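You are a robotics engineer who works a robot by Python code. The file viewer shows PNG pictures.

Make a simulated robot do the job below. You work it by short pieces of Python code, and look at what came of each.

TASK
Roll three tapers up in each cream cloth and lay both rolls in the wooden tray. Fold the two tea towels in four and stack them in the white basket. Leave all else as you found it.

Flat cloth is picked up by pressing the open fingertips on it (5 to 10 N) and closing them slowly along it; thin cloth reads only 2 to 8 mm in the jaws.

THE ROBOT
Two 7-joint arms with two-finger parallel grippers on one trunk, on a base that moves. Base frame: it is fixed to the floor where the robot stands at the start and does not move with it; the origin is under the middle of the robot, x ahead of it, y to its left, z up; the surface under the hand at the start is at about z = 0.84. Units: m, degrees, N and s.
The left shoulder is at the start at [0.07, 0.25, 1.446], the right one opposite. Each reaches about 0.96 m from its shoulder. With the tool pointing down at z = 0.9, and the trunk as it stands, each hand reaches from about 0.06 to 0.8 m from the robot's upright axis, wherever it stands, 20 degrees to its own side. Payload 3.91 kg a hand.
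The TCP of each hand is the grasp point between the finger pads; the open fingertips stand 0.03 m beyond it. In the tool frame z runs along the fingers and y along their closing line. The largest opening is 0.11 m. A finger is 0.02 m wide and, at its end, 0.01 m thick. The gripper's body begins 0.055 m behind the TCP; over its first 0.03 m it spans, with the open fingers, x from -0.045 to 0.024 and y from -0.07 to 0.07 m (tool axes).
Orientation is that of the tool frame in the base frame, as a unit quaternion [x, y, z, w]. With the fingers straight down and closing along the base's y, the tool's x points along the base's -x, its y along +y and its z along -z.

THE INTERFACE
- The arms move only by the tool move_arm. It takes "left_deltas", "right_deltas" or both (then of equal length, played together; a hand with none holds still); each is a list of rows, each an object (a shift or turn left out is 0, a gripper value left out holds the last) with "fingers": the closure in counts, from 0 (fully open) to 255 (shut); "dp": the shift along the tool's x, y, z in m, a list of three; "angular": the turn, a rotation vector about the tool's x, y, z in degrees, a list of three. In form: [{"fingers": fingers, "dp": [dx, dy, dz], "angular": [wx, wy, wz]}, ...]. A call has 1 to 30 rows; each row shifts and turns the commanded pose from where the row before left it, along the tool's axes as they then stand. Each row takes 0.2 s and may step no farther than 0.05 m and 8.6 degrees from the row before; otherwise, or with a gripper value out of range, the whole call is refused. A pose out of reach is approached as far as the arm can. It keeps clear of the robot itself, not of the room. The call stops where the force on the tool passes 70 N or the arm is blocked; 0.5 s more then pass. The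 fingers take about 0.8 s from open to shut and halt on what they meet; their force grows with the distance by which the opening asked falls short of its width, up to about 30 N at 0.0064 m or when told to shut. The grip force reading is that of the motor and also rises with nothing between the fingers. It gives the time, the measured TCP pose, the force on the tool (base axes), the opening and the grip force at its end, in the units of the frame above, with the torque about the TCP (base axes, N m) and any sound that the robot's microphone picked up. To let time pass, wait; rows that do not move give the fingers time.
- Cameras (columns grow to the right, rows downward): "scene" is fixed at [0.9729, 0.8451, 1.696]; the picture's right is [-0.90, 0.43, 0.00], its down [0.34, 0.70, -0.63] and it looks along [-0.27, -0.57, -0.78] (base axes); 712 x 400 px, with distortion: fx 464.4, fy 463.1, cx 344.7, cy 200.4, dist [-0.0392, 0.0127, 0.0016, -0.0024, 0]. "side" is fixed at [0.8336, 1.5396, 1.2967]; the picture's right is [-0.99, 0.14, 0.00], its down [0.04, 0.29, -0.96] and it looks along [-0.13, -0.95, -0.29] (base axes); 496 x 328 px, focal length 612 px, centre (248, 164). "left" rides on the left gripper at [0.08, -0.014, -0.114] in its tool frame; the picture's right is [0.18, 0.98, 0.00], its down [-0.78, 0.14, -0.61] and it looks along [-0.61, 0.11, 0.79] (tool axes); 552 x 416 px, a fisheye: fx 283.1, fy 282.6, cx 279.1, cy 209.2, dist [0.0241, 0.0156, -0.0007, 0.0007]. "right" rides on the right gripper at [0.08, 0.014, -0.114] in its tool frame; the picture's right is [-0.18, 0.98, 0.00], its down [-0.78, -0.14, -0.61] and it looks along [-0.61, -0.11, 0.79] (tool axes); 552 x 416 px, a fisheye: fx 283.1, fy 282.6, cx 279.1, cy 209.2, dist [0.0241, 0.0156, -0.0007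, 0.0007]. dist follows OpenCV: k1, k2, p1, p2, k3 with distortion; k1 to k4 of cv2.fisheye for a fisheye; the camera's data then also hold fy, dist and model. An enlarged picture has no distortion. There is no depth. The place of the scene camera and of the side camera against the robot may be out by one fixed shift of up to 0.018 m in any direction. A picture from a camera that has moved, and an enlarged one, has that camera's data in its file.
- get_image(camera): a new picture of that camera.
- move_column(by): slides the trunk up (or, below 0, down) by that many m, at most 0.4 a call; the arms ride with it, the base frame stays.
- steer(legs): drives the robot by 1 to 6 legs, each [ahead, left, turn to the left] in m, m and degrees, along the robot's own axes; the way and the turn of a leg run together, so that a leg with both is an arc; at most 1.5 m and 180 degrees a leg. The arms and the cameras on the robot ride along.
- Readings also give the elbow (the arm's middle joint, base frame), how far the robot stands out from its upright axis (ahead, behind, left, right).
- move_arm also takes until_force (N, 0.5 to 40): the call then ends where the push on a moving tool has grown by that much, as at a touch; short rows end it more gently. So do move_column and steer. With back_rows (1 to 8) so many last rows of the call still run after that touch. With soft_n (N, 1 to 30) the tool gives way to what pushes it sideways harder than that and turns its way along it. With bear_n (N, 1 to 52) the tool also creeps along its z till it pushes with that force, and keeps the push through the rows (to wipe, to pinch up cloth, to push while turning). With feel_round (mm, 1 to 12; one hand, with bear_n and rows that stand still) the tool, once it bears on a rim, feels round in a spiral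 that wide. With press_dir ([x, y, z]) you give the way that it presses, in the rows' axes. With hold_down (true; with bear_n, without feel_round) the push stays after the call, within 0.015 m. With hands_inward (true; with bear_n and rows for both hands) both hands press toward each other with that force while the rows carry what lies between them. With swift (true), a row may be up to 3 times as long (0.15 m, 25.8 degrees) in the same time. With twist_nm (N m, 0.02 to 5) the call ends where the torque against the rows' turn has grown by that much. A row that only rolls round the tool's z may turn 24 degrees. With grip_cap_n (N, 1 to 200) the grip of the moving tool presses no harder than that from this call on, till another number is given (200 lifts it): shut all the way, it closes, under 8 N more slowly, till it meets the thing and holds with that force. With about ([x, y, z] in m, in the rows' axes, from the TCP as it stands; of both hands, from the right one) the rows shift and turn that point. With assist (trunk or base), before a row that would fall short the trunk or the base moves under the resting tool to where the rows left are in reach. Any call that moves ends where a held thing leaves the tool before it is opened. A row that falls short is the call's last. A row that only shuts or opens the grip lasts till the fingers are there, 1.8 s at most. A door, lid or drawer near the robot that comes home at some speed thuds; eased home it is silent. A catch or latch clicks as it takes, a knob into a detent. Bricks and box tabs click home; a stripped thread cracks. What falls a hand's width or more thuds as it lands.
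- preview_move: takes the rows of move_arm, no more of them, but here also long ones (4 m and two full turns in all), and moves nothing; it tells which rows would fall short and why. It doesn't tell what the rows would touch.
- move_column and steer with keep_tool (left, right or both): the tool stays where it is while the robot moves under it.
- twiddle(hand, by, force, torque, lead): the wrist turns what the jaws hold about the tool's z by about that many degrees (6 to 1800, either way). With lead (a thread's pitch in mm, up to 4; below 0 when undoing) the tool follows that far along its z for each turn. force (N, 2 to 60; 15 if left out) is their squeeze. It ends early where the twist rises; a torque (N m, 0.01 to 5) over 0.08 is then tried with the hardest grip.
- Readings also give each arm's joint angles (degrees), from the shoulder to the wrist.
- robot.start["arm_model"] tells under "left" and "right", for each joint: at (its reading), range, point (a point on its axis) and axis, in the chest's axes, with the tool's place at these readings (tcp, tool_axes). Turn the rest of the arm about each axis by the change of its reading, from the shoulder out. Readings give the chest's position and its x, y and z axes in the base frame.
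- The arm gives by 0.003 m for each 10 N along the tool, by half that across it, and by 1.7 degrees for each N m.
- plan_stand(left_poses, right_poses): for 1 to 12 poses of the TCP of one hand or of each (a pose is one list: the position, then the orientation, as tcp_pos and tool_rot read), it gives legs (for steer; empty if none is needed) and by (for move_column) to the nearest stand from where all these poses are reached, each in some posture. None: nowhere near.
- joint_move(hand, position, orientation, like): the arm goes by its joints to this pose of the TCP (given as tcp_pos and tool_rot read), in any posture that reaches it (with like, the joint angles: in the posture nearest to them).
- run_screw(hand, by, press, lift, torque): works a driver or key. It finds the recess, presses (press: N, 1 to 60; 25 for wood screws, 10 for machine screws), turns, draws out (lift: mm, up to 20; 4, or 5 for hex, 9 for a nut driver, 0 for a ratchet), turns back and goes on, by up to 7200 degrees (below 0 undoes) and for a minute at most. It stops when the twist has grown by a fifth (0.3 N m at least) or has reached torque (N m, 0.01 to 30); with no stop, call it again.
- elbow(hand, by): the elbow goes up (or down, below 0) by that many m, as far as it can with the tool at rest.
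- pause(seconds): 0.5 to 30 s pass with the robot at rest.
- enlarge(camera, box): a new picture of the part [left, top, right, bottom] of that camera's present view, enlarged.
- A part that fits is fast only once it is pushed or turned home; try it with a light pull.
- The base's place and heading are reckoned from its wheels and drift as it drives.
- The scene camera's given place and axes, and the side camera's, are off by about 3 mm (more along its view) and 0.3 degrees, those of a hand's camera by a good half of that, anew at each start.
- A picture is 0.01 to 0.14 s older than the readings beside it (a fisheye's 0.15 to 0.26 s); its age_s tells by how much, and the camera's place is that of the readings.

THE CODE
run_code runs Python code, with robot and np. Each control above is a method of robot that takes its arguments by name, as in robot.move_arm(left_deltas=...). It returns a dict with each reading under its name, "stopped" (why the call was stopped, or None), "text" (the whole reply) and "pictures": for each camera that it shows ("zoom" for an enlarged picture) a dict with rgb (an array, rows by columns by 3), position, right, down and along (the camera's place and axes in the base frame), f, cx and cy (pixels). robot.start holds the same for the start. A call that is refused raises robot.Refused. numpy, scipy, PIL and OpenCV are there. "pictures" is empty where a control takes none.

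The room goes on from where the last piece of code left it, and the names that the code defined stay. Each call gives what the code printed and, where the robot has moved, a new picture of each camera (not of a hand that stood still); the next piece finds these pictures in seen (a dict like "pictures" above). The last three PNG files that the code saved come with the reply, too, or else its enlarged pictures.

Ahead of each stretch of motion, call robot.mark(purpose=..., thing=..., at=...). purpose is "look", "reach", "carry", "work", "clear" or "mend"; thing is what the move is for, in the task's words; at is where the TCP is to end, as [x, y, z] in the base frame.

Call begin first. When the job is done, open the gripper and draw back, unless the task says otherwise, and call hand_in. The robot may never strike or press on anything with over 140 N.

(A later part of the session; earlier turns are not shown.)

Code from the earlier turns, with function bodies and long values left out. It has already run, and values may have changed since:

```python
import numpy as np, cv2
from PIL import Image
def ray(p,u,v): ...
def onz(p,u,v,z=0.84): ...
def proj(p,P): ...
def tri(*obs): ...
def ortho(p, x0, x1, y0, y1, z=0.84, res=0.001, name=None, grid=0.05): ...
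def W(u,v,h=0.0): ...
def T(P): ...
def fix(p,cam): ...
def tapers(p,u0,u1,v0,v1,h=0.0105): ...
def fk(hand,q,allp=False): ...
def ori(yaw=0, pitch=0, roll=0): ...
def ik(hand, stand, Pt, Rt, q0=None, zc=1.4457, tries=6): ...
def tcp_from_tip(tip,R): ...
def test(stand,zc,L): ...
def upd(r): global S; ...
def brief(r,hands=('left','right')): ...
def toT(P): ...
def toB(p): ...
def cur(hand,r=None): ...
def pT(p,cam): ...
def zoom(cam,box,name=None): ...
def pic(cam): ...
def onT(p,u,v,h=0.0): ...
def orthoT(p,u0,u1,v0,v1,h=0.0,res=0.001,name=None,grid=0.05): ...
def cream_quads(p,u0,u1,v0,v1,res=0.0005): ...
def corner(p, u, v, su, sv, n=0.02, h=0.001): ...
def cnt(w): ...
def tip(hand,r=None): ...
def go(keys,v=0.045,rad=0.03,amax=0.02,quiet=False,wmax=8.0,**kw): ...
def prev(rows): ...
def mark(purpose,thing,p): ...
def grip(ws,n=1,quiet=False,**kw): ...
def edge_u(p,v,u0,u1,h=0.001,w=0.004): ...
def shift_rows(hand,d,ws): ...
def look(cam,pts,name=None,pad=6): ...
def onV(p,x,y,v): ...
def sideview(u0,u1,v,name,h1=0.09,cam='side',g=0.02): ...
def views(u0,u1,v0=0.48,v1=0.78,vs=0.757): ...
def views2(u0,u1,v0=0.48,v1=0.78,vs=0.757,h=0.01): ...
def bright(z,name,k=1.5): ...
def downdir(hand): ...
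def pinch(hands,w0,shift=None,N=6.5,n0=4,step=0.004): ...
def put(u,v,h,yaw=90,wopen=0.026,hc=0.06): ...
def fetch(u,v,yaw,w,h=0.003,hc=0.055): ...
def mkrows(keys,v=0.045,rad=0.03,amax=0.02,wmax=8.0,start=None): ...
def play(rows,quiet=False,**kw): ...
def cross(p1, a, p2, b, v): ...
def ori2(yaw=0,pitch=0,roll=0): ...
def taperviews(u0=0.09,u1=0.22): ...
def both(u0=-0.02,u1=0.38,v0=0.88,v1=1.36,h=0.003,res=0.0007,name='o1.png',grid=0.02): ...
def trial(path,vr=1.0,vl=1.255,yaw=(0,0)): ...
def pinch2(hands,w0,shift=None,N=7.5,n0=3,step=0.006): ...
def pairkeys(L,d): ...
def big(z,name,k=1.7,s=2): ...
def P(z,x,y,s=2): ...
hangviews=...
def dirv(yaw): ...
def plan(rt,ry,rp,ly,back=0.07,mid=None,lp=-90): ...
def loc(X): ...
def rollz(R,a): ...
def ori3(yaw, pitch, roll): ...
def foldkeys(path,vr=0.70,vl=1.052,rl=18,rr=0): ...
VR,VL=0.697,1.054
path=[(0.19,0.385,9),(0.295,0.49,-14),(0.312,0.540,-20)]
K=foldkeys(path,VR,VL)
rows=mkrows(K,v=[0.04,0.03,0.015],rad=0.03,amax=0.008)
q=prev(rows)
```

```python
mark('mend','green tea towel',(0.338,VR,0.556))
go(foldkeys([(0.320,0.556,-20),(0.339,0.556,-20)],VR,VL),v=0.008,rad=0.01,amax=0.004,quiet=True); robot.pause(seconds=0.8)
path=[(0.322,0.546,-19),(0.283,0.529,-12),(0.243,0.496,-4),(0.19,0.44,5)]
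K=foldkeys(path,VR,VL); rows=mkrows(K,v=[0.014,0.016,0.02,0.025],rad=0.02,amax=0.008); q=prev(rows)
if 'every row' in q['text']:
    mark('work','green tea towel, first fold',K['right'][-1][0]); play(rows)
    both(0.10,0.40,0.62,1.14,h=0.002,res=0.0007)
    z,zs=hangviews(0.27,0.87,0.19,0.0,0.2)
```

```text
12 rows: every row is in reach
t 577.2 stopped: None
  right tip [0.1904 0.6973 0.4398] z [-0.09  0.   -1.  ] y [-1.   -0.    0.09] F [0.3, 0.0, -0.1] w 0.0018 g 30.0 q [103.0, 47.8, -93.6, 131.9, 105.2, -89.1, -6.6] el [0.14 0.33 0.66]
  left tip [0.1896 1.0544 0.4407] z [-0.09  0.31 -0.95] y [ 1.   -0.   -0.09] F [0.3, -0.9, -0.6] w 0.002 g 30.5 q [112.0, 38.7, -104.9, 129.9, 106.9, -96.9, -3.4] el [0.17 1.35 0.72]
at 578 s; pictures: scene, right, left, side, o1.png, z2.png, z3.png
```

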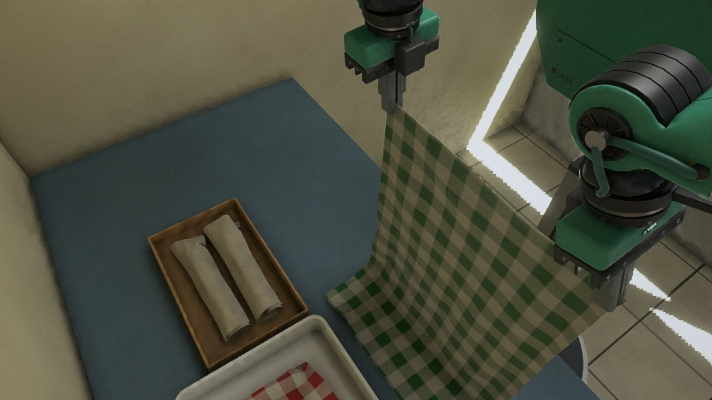

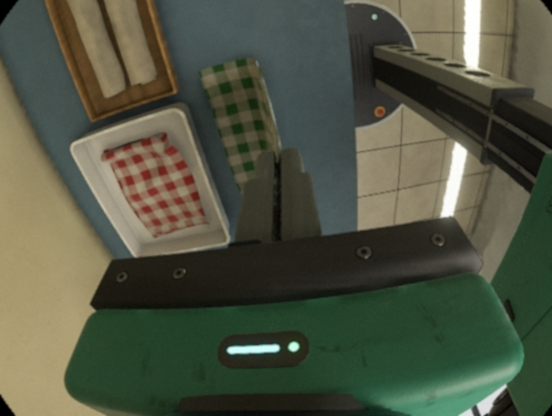

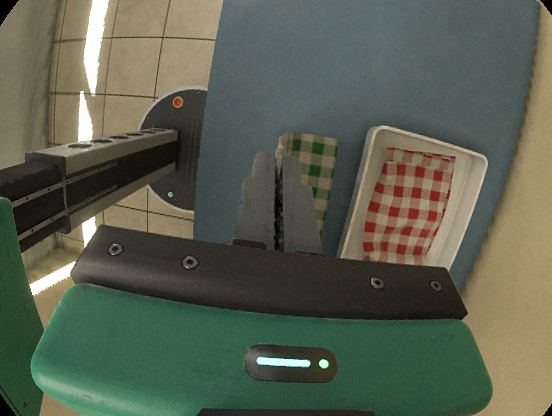

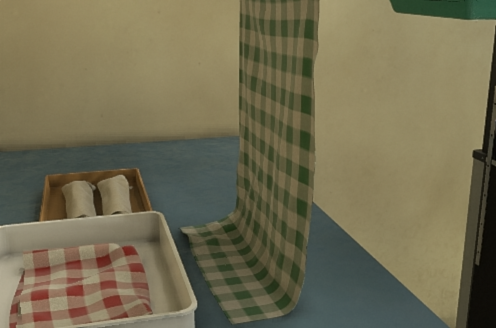

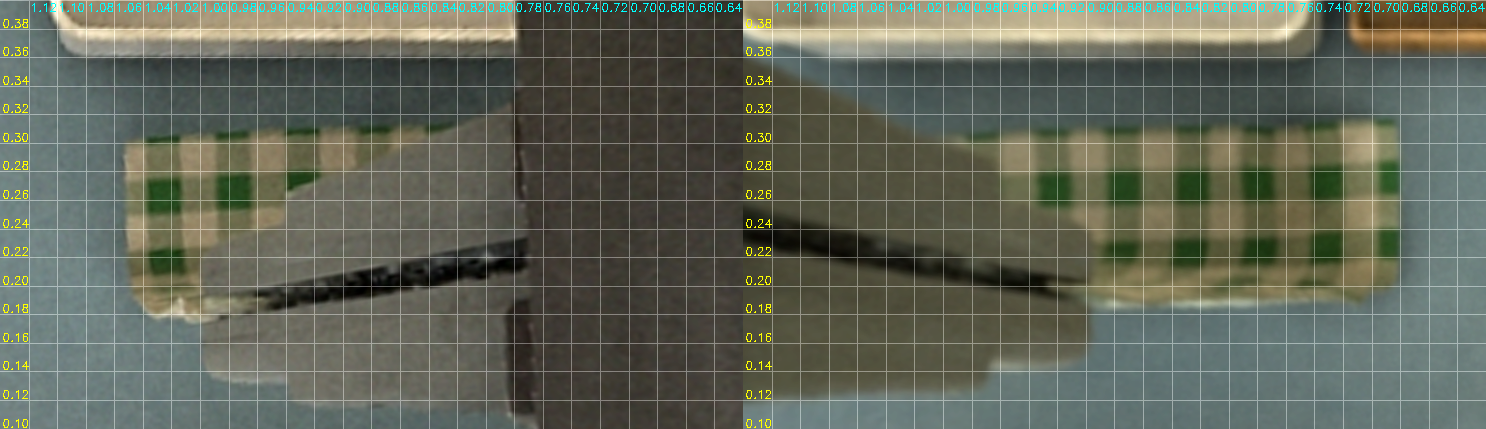

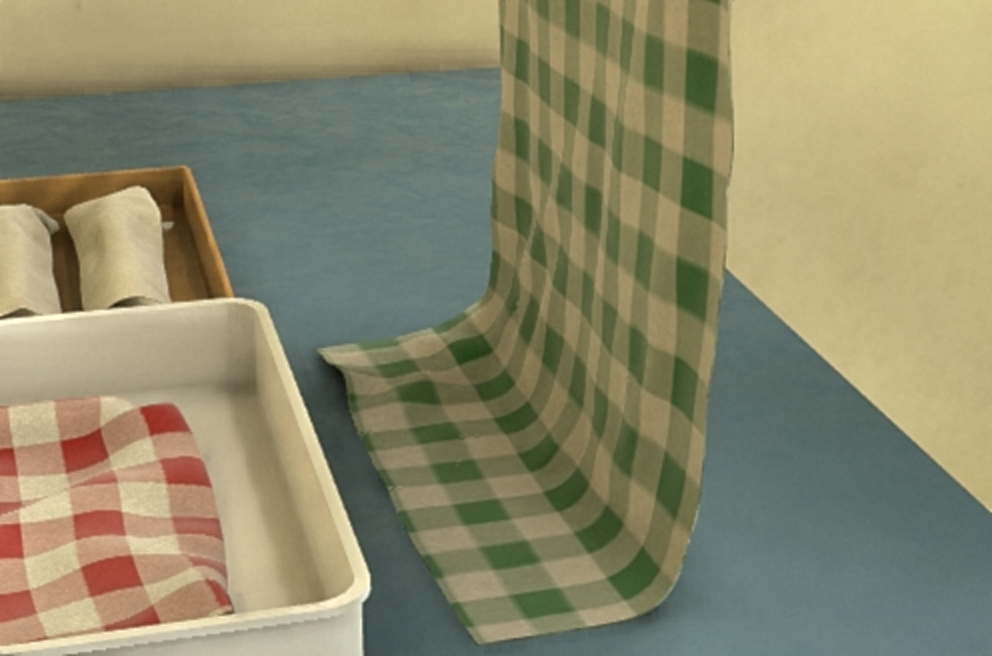

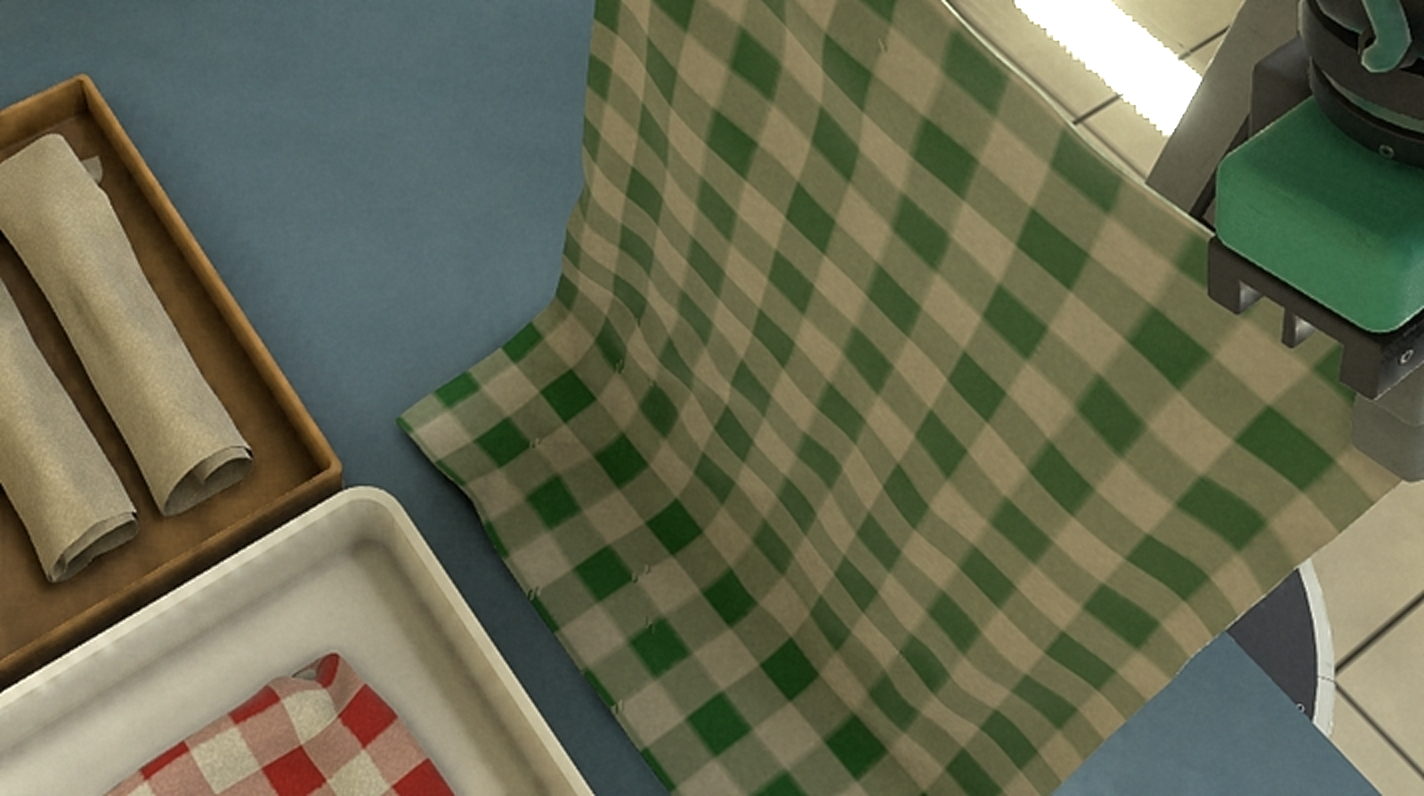

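```python
def foldkeys2(path,sk=0.004,vr=VR,vl=VL,rl=18):
    return {'right':[((u+sk,vr,h),ori3(90,p,0),None) for u,h,p in path],'left':[((u-sk,vl,h),ori3(-90,p,rl),None) for u,h,p in path]}
path=[(0.10,0.355,22),(-0.008,0.246,45),(0.125,0.218,32),(0.212,0.143,20)]
K=foldkeys2(path); rows=mkrows(K,v=[0.03,0.03,0.03,0.025],rad=0.008,amax=0.01); q=prev(rows)
if 'every row' in q['text']:
    r1=mkrows({h:L[:2] for h,L in K.items()},v=0.03,rad=0.03,amax=0.01); play(r1,quiet=True)
    r2=mkrows({h:L[2:] for h,L in K.items()},v=0.03,rad=0.04,amax=0.01); play(r2)
    both(-0.02,0.36,0.64,1.12,h=0.002,res=0.0007)
    z,zs=hangviews(0.17,0.87,0.19,0.0,0.18)
```

```text
21 rows: every row is in reach
t 583.9 stopped: None
  right tip [0.2165 0.6977 0.1441] z [-0.34  0.   -0.94] y [-0.94 -0.    0.34] F [0.0, 0.2, -0.1] w 0.0018 g 29.9 q [74.8, 38.4, -110.3, 106.1, 88.5, -72.1, -23.0] el [0.18 0.38 0.51]
  left tip [0.208  1.0544 0.1429] z [-0.33  0.31 -0.89] y [ 0.94  0.   -0.34] F [0.2, -0.6, 0.1] w 0.002 g 30.4 q [81.3, 29.0, -121.1, 104.8, 87.9, -80.4, -15.9] el [0.22 1.29 0.54]
at 584 s; pictures: scene, right, left, side, o1.png, z2.png, z3.png
```

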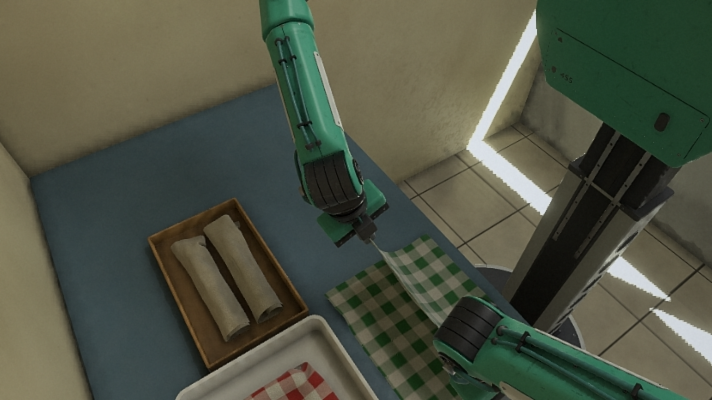

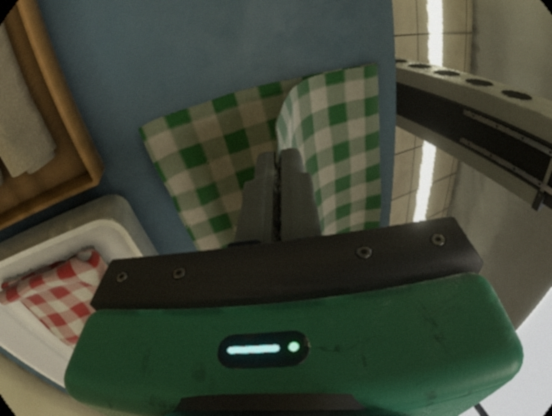

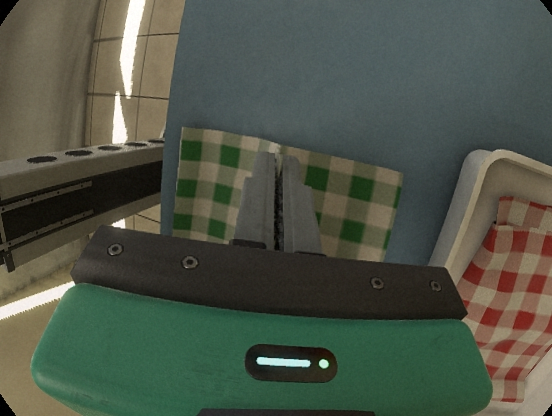

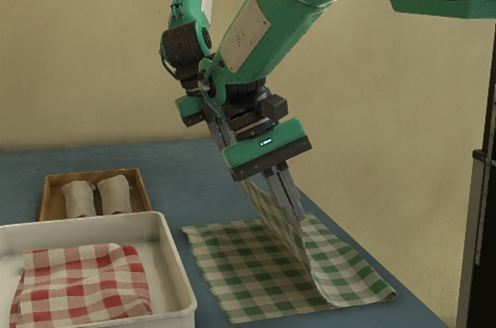

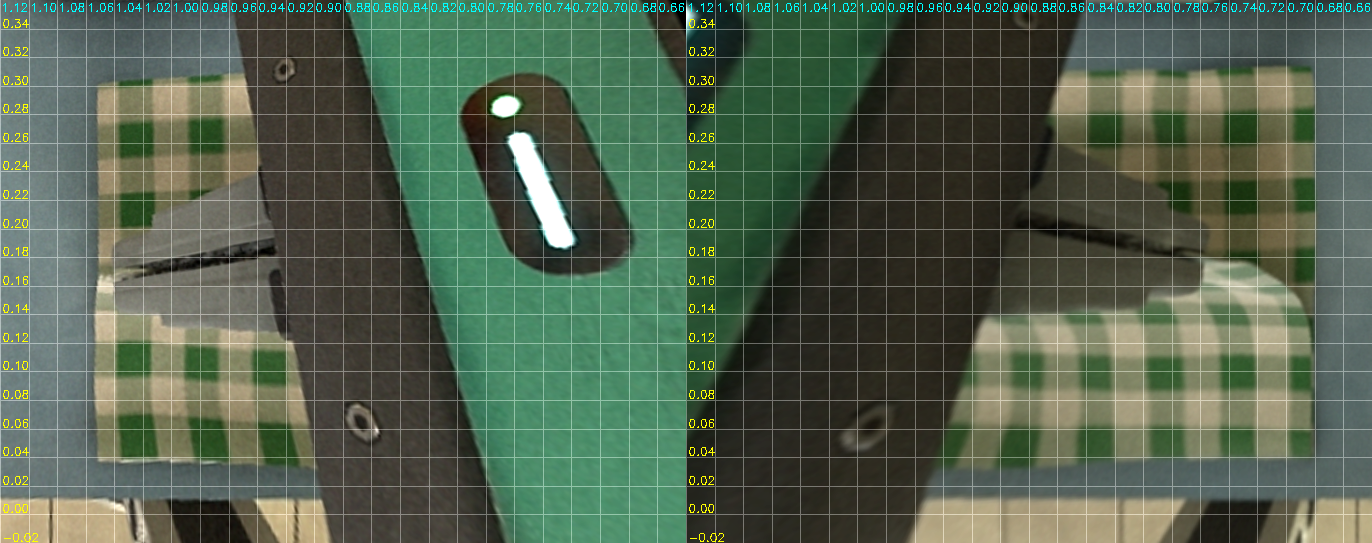

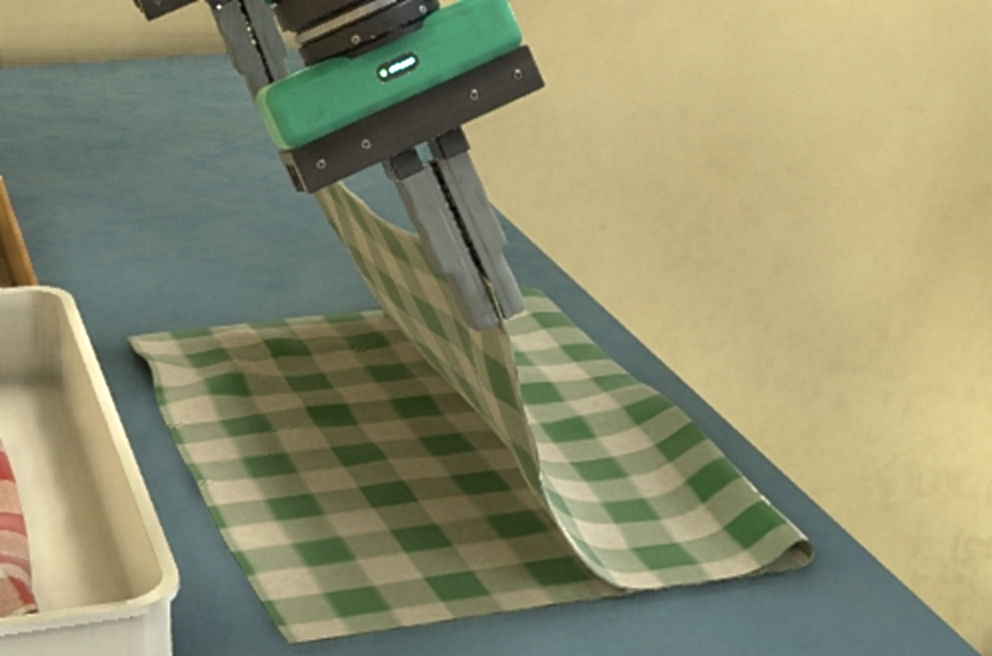

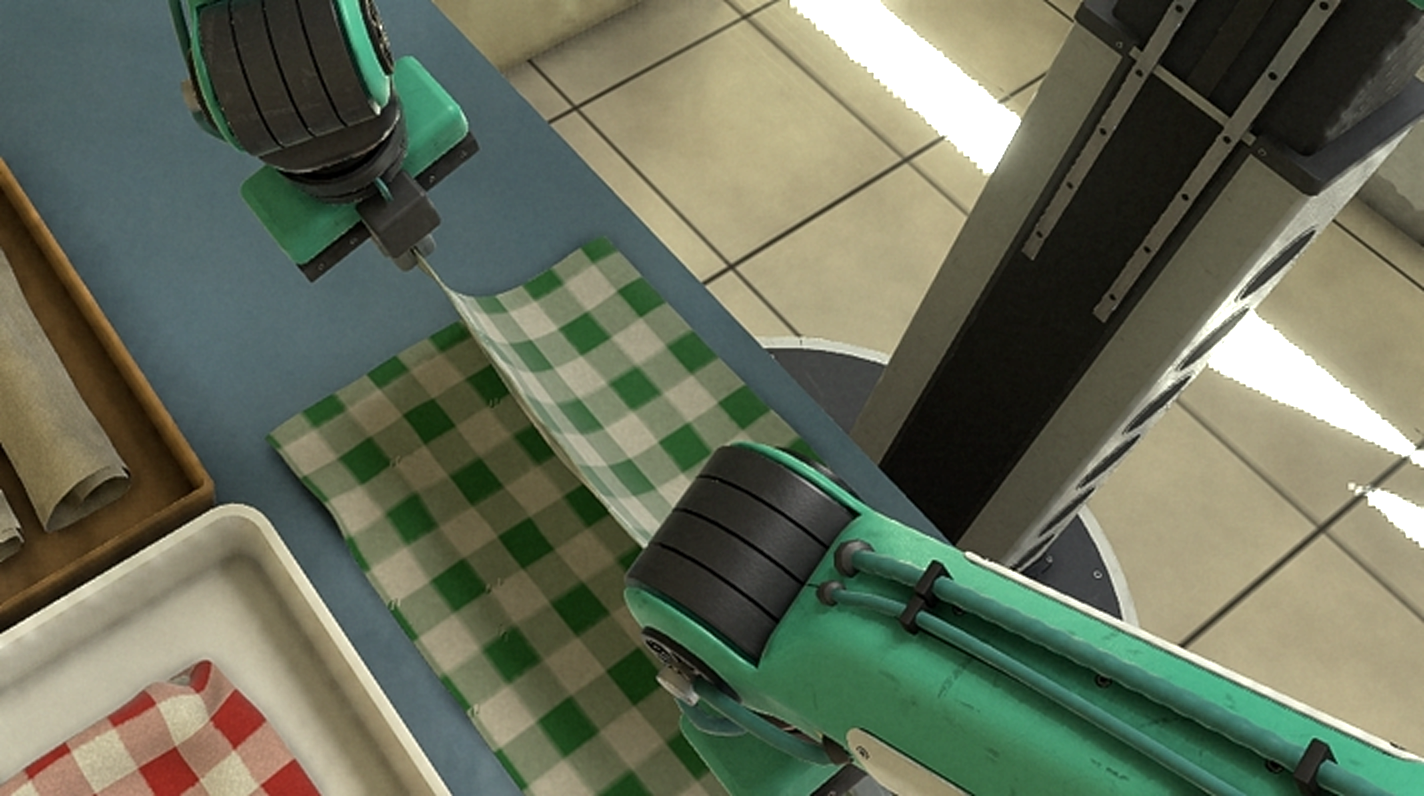

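```python
def foldkeys3(path,dh=(0,0),sk=0.004,vr=VR,vl=VL,rl=18):
    return {'right':[((u+sk,vr,h+dh[0]),ori3(90,p,0),None) for u,h,p in path],'left':[((u-sk,vl,h+dh[1]),ori3(-90,p,rl),None) for u,h,p in path]}
dh=(-0.006,-0.013)
K1=foldkeys3([(0.125,0.228,32),(0.035,0.262,41),(-0.014,0.246,45)],dh)
K2=foldkeys3([(0.119,0.218,32),(0.203,0.143,20)],dh)
q=prev(mkrows({h:K1[h]+K2[h] for h in K1},v=0.03,rad=0.008,amax=0.01))
if 'every row' in q['text']:
    mark('mend','green tea towel, first fold',K2['right'][-1][0])
    go(K1,v=0.03,rad=0.04,amax=0.01,quiet=True); go(K2,v=0.03,rad=0.04,amax=0.01)
    both(-0.02,0.36,0.64,1.12,h=0.005,res=0.0007)
    z,zs=hangviews(0.17,0.87,0.19,0.0,0.18)
```

```text
20 rows: every row is in reach
t 590.2 stopped: None
  right tip [0.2073 0.6978 0.1375] z [-0.34 -0.   -0.94] y [-0.94 -0.    0.34] F [0.0, 0.1, 0.2] w 0.0018 g 29.7 q [73.9, 38.6, -110.6, 106.9, 87.2, -71.6, -22.0] el [0.18 0.38 0.51]
  left tip [0.1992 1.0541 0.1302] z [-0.33  0.31 -0.89] y [ 0.94  0.   -0.34] F [0.3, -0.3, -0.2] w 0.002 g 30.4 q [80.5, 28.5, -122.5, 104.9, 87.0, -78.7, -14.9] el [0.22 1.29 0.53]
at 590 s; pictures: scene, right, left, side, o1.png, z2.png, z3.png
```

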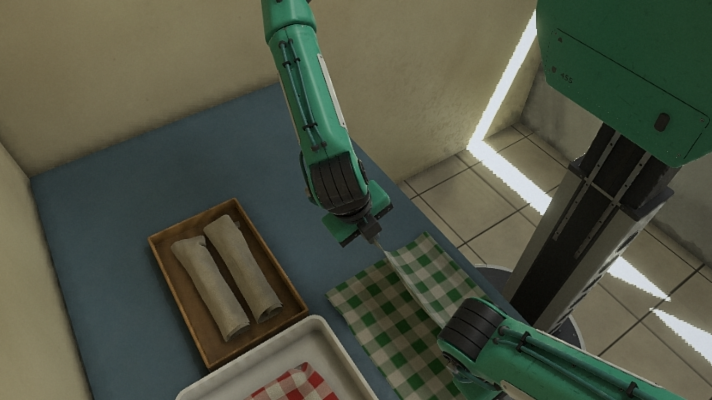

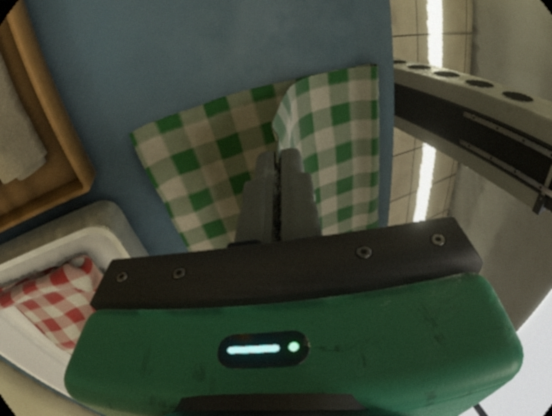

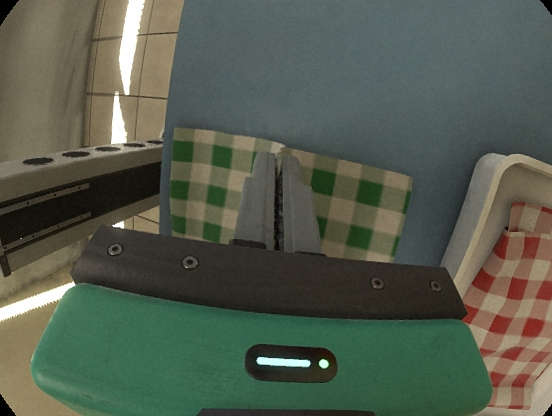

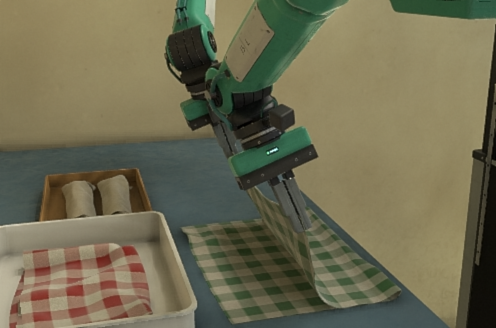

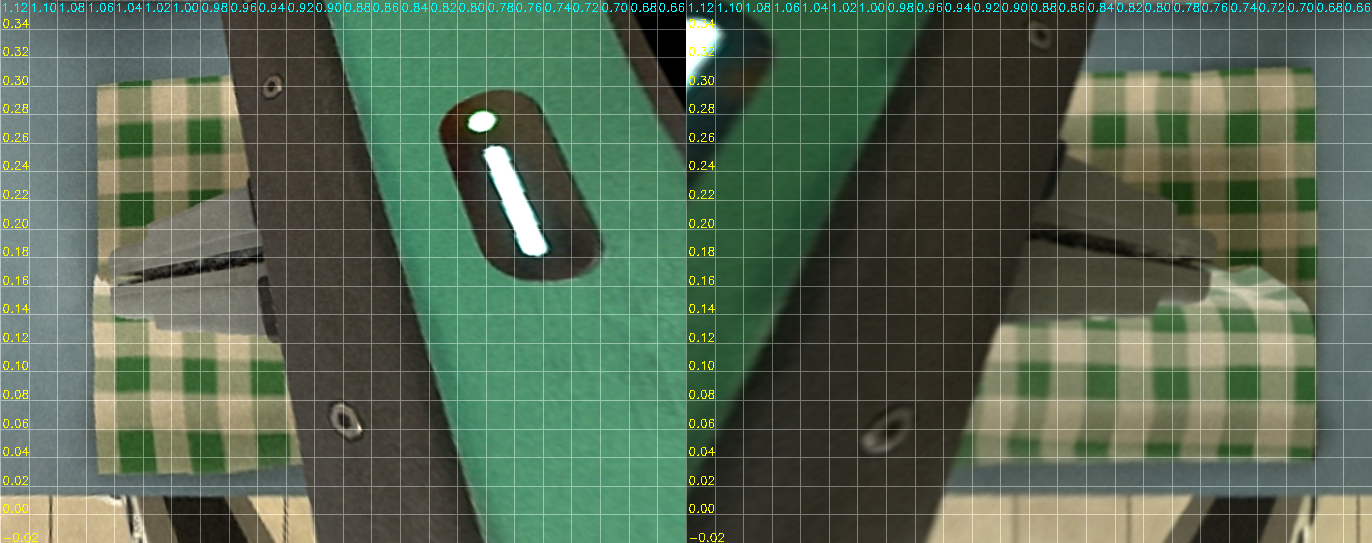

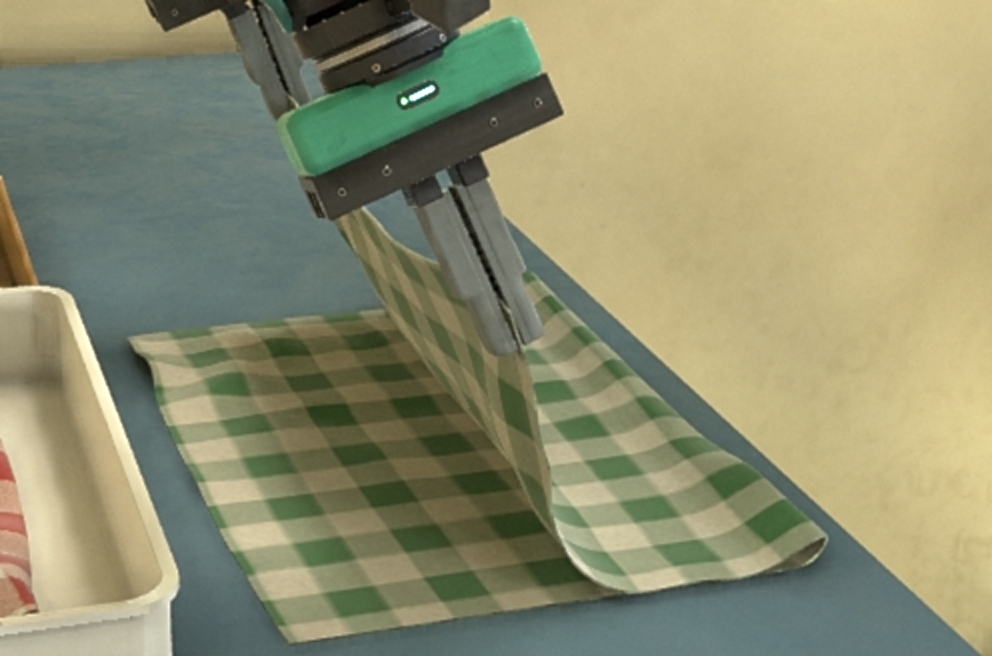

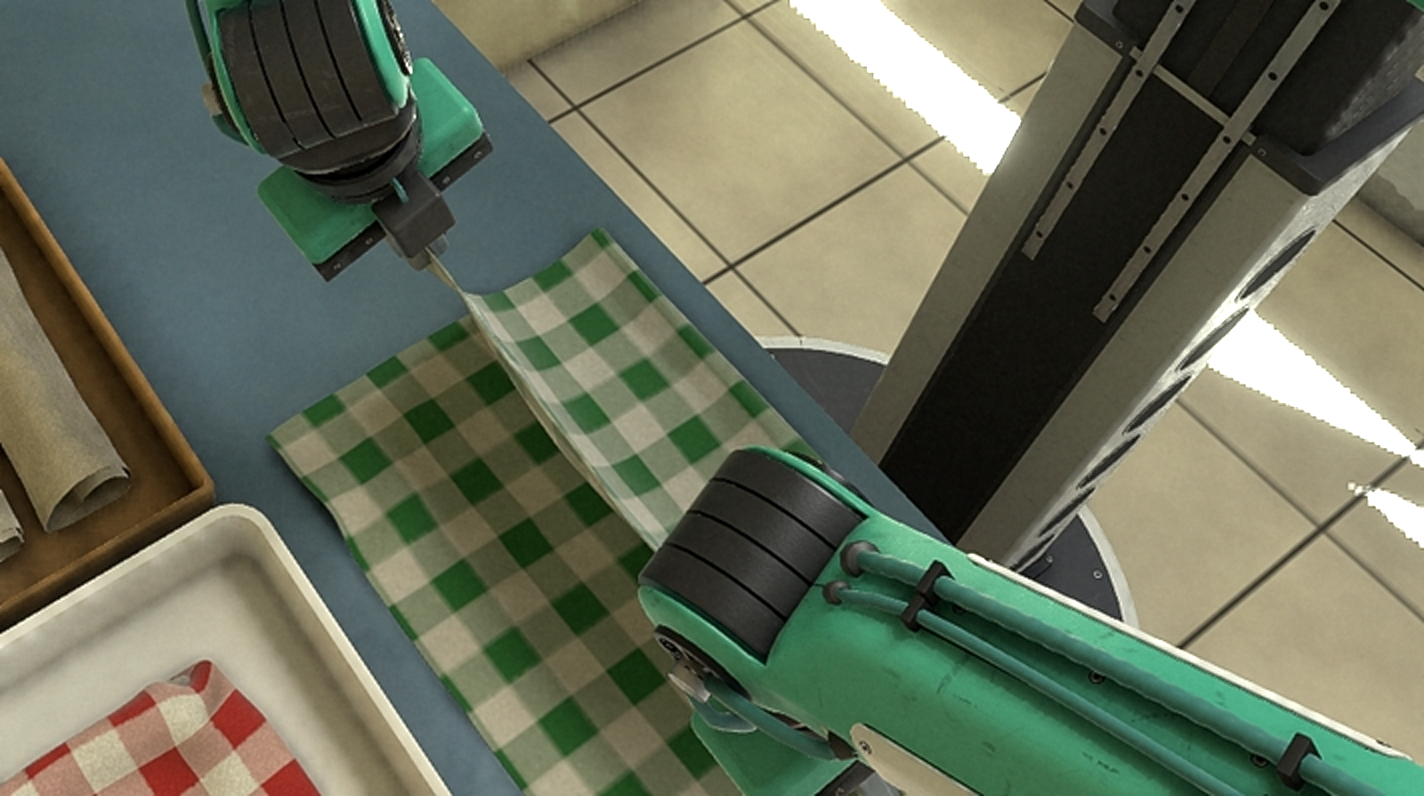

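```python
dh=(-0.013,-0.026)
K1=foldkeys3([(0.12,0.235,32),(0.03,0.268,41),(-0.02,0.246,45)],dh)
K2=foldkeys3([(0.112,0.218,32),(0.195,0.146,20)],dh)
q=prev(mkrows({h:K1[h]+K2[h] for h in K1},v=0.03,rad=0.008,amax=0.01))
if 'every row' in q['text']:
    mark('mend','green tea towel, first fold',K2['right'][-1][0])
    go(K1,v=0.03,rad=0.04,amax=0.01,quiet=True); go(K2,v=0.03,rad=0.04,amax=0.01)
    both(-0.02,0.36,0.64,1.12,h=0.005,res=0.0007)
    z,zs=hangviews(0.17,0.87,0.19,0.0,0.18)
```

```text
20 rows: every row is in reach
t 596.0 stopped: None
  right tip [0.1993 0.6983 0.1332] z [-0.34  0.   -0.94] y [-0.94 -0.    0.34] F [-0.1, -0.1, 0.1] w 0.0018 g 29.3 q [73.7, 38.6, -111.3, 107.7, 86.4, -70.8, -21.0] el [0.18 0.38 0.51]
  left tip [0.1914 1.0544 0.1192] z [-0.33  0.31 -0.89] y [ 0.94 -0.   -0.34] F [0.2, -0.3, -0.3] w 0.002 g 30.7 q [79.4, 28.4, -123.1, 105.0, 85.8, -77.6, -14.5] el [0.22 1.29 0.53]
at 596 s; pictures: scene, right, left, side, o1.png, z2.png, z3.png
```

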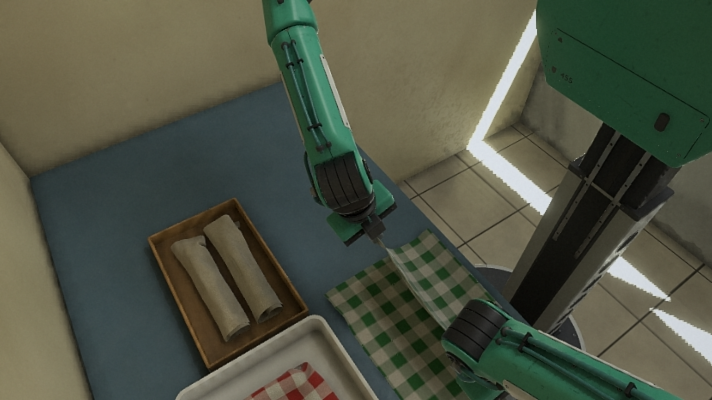

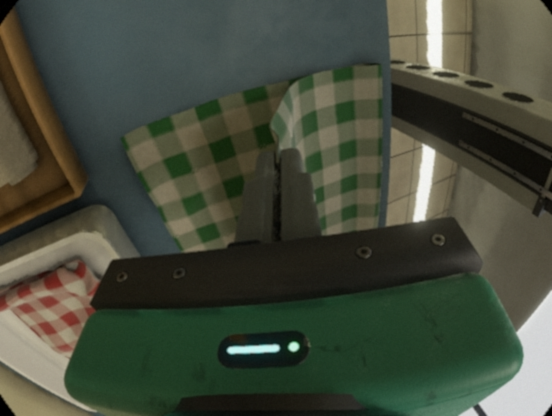

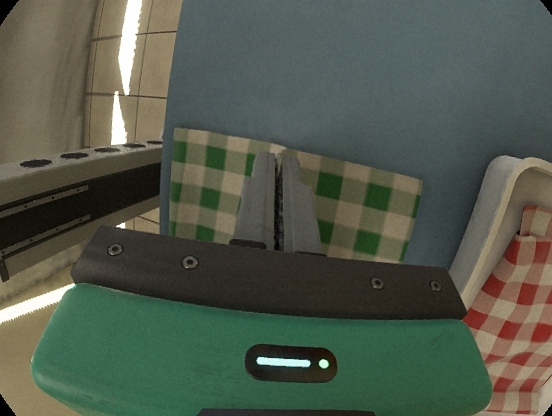

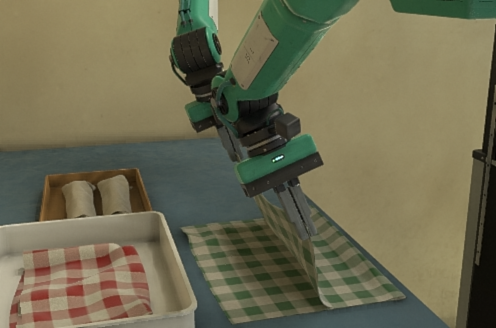

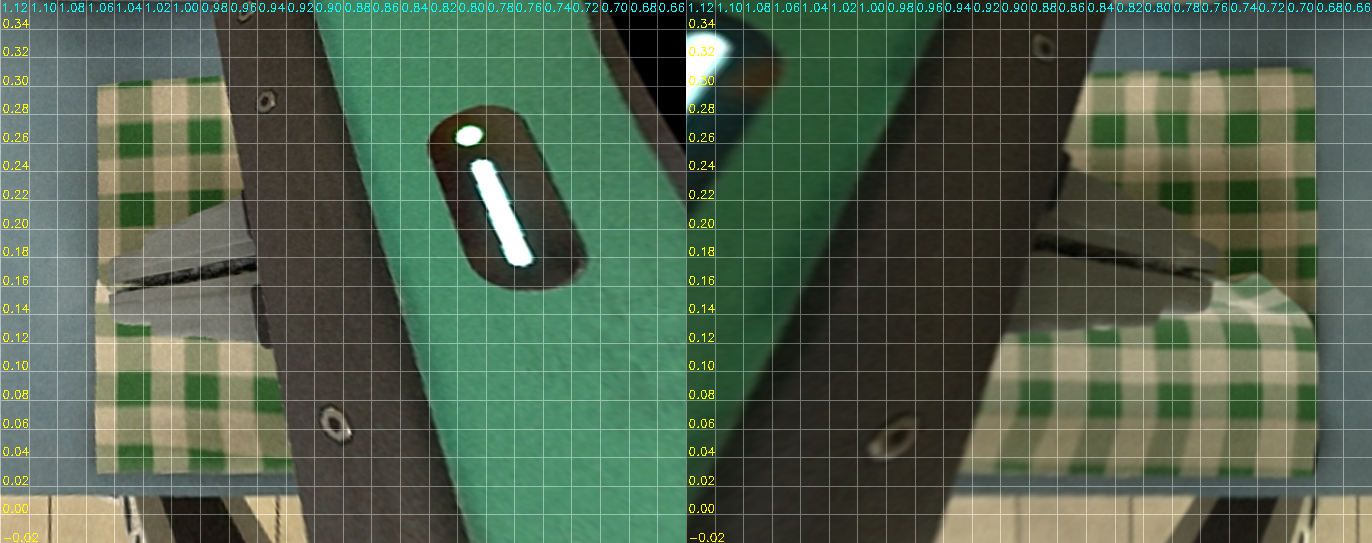

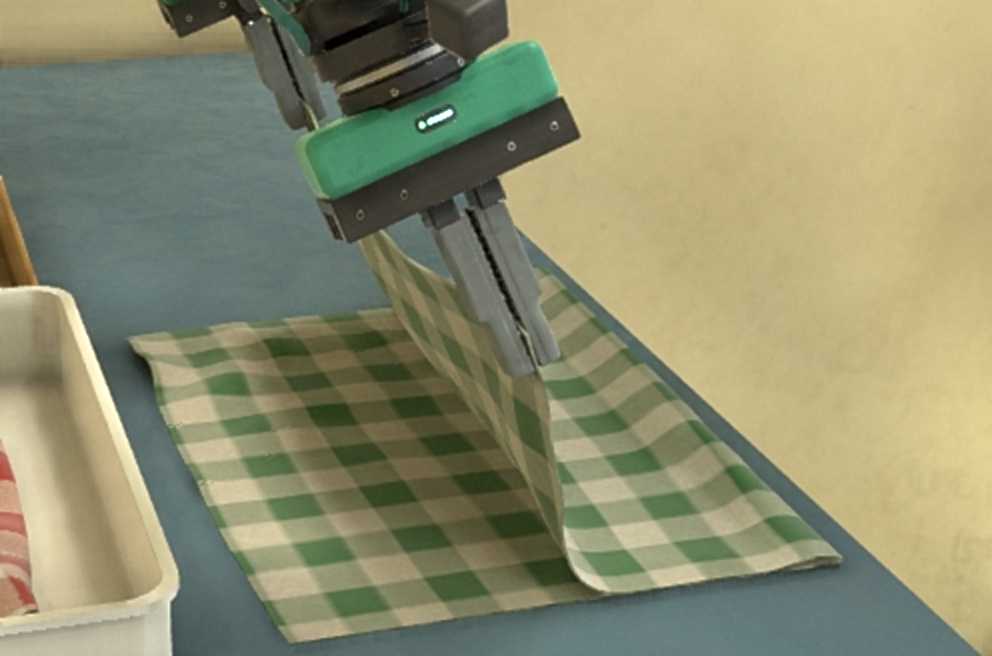

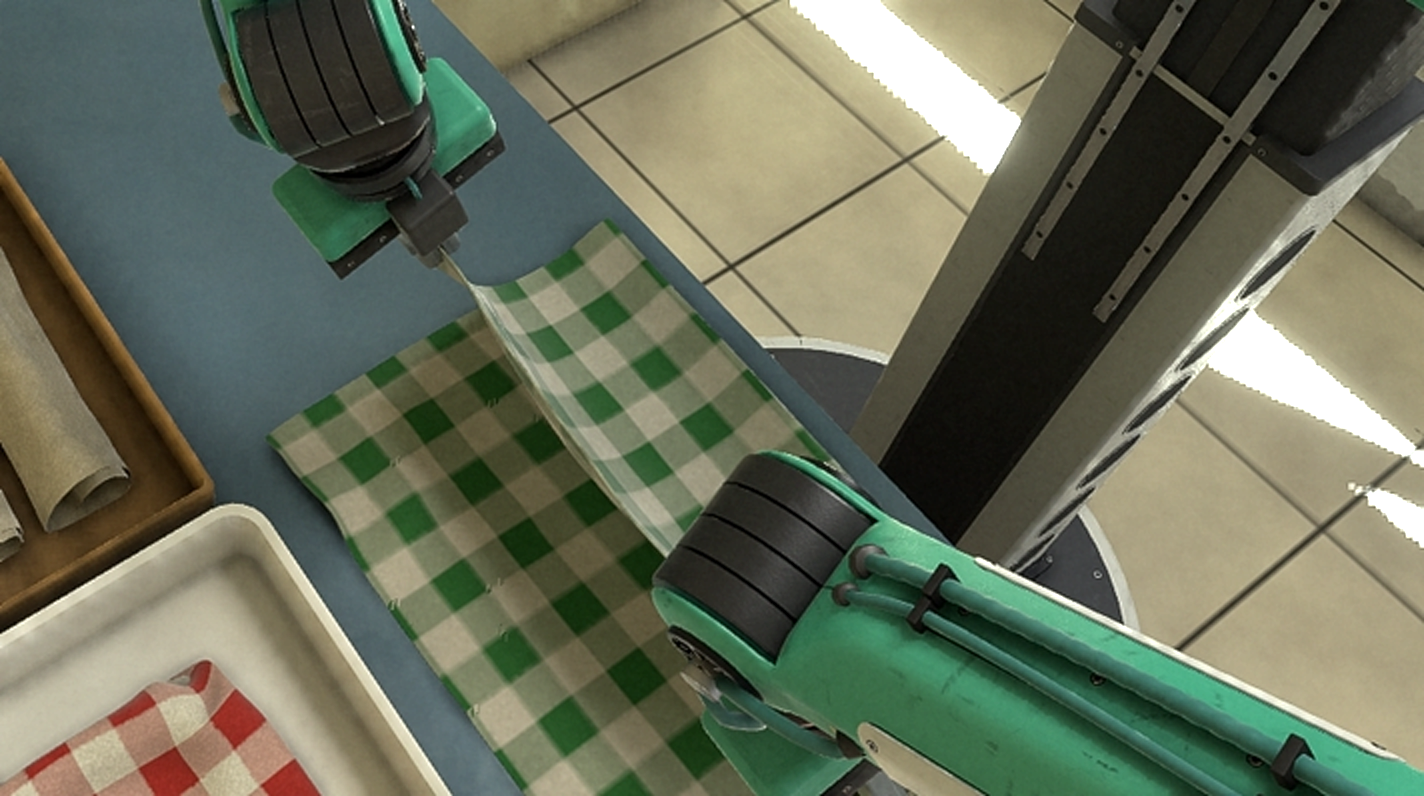

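```python
K={'right':[((0.255,VR,0.066),ori3(90,12,0),None),((0.279,VR,0.022),ori3(90,7,0),None),((0.284,VR,0.009),ori3(90,5,0),None)],
   'left':[((0.250,1.052,0.060),ori3(-90,12,13),None),((0.274,1.050,0.021),ori3(-90,7,9),None),((0.279,1.049,0.009),ori3(-90,5,8),None)]}
mark('work','green tea towel, first fold',K['right'][-1][0])
go(K,v=[0.025,0.018,0.01],rad=0.02,amax=0.008)
both(0.12,0.38,0.64,1.12,h=0.004,res=0.0006)
z,zs=hangviews(0.17,0.87,0.19,0.0,0.08)
```

```text
t 598.8 stopped: None
  right tip [0.2847 0.6976 0.0114] z [-0.08  0.   -1.  ] y [-1.   -0.01  0.08] F [-0.1, -0.2, 4.3] w 0.002 g 30.4 q [65.2, 31.7, -113.4, 89.7, 69.6, -57.0, -22.5] el [0.18 0.42 0.45]
  left tip [0.2794 1.0492 0.0096] z [-0.09  0.14 -0.99] y [ 1.   -0.   -0.09] F [0.3, -0.8, 0.3] w 0.002 g 29.8 q [70.5, 27.3, -122.7, 89.1, 71.3, -59.2, -17.3] el [0.21 1.28 0.47]
at 599 s; pictures: scene, right, left, side, o1.png, z2.png, z3.png
```

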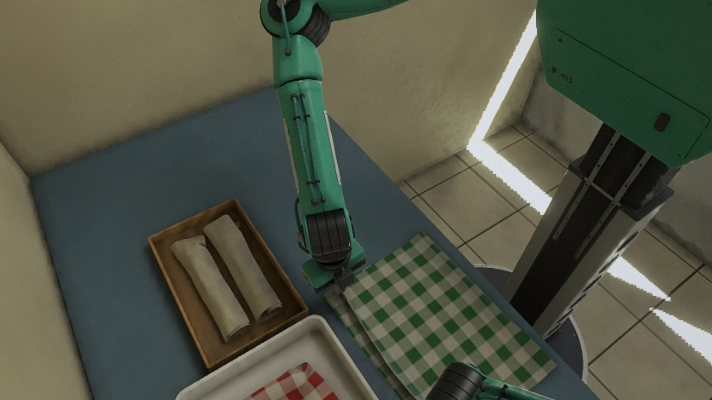

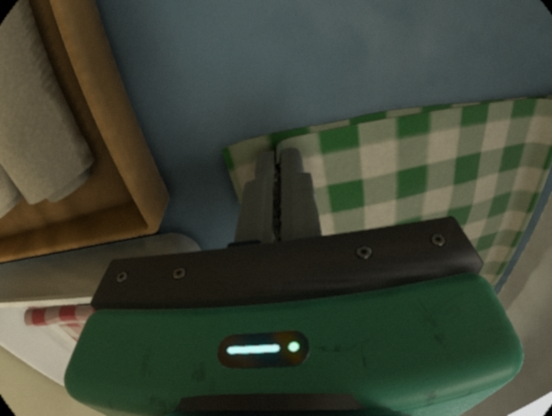

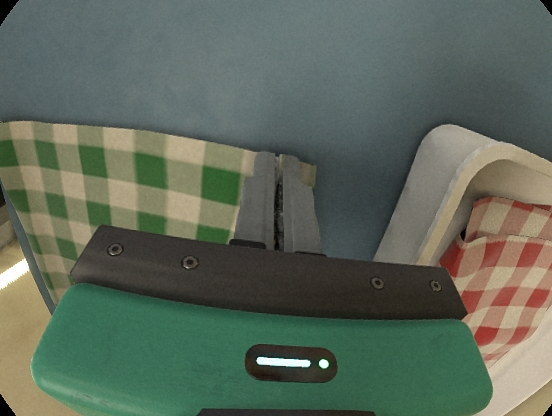

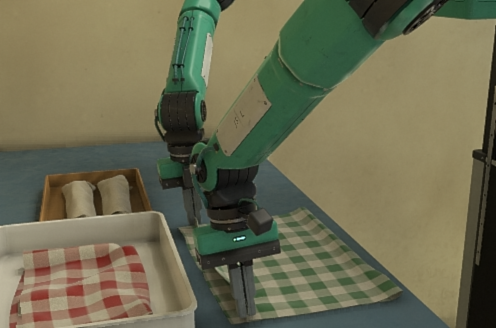

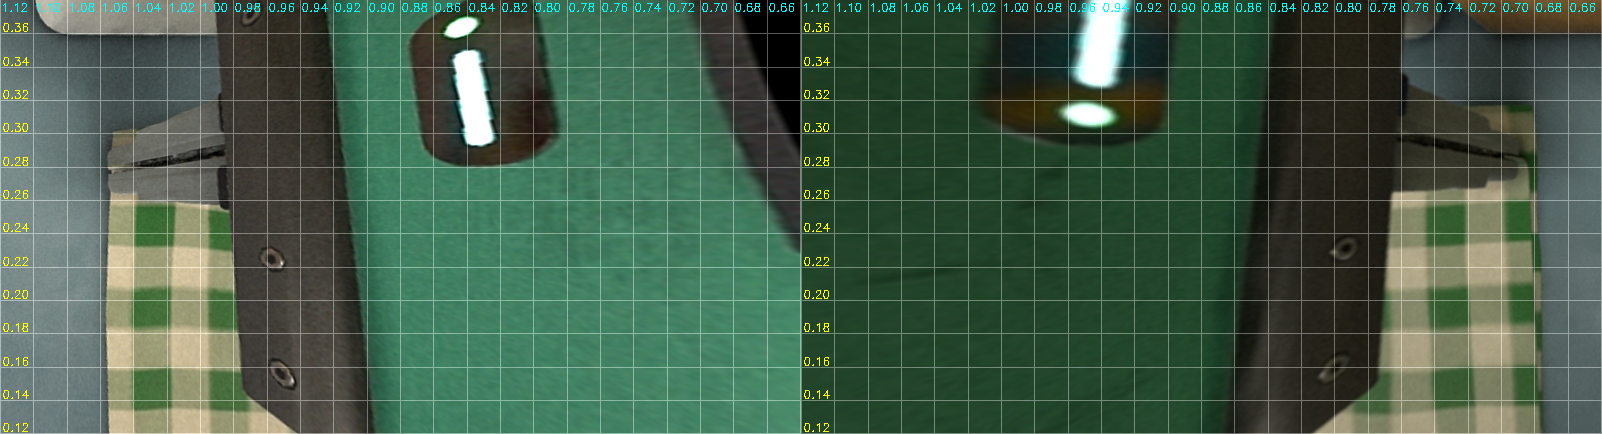

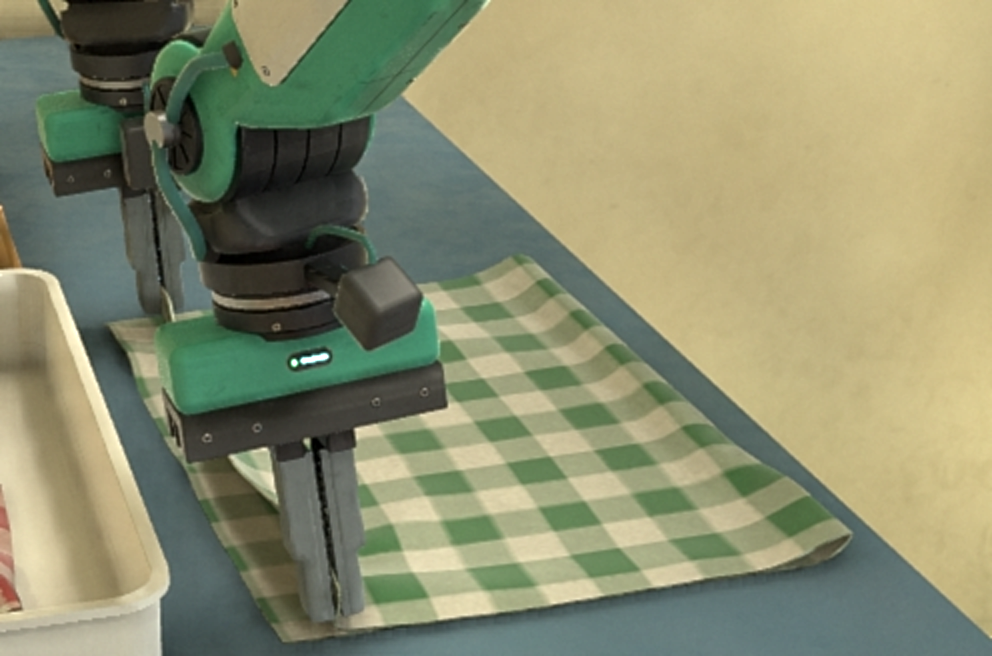

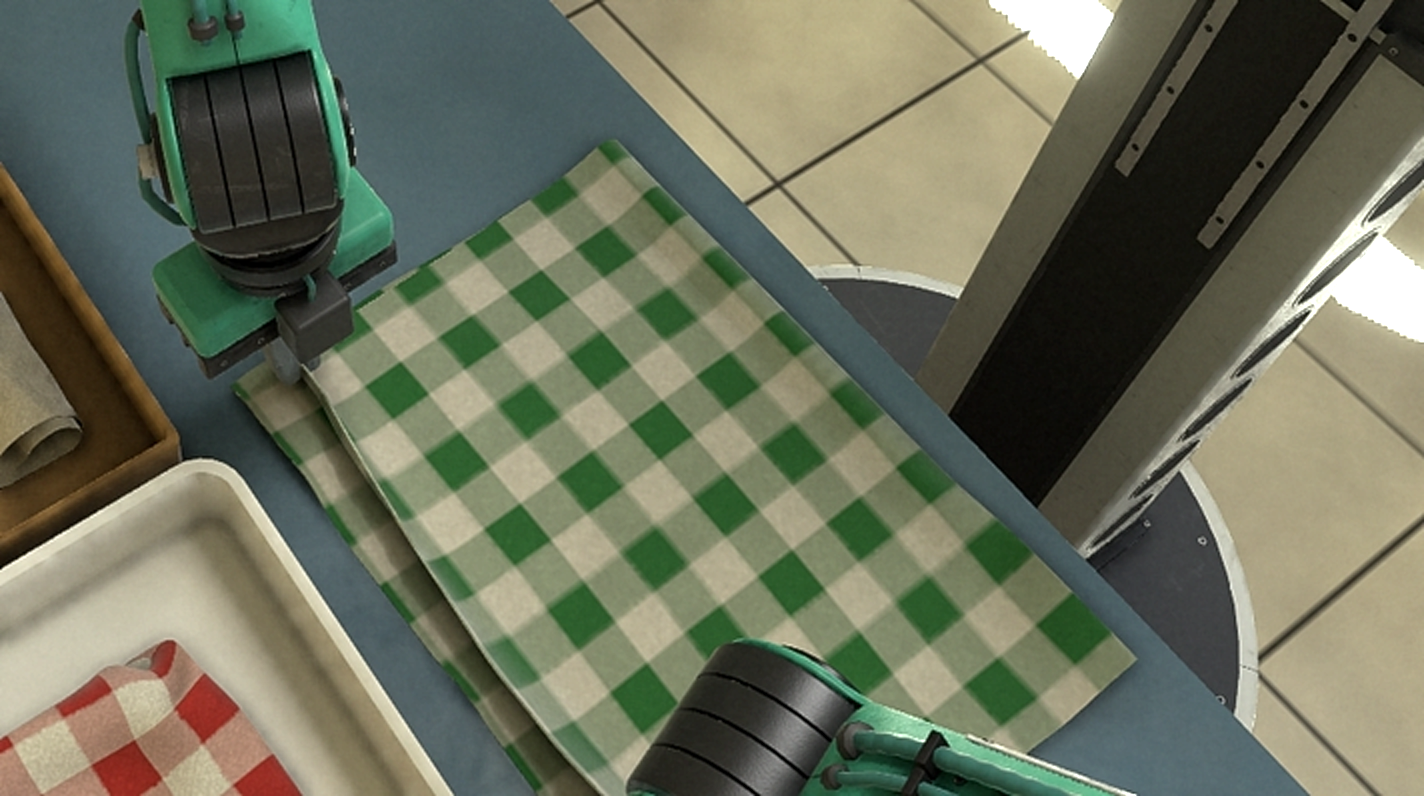

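```python
im=orthoT(zs,0.0,0.36,0.66,1.08,h=0.003,res=0.0004,grid=0.02); Image.fromarray(np.clip(im*1.5,0,255).astype(np.uint8)).save('o1.png')
```

```text
at 599 s; pictures: o1.png
```

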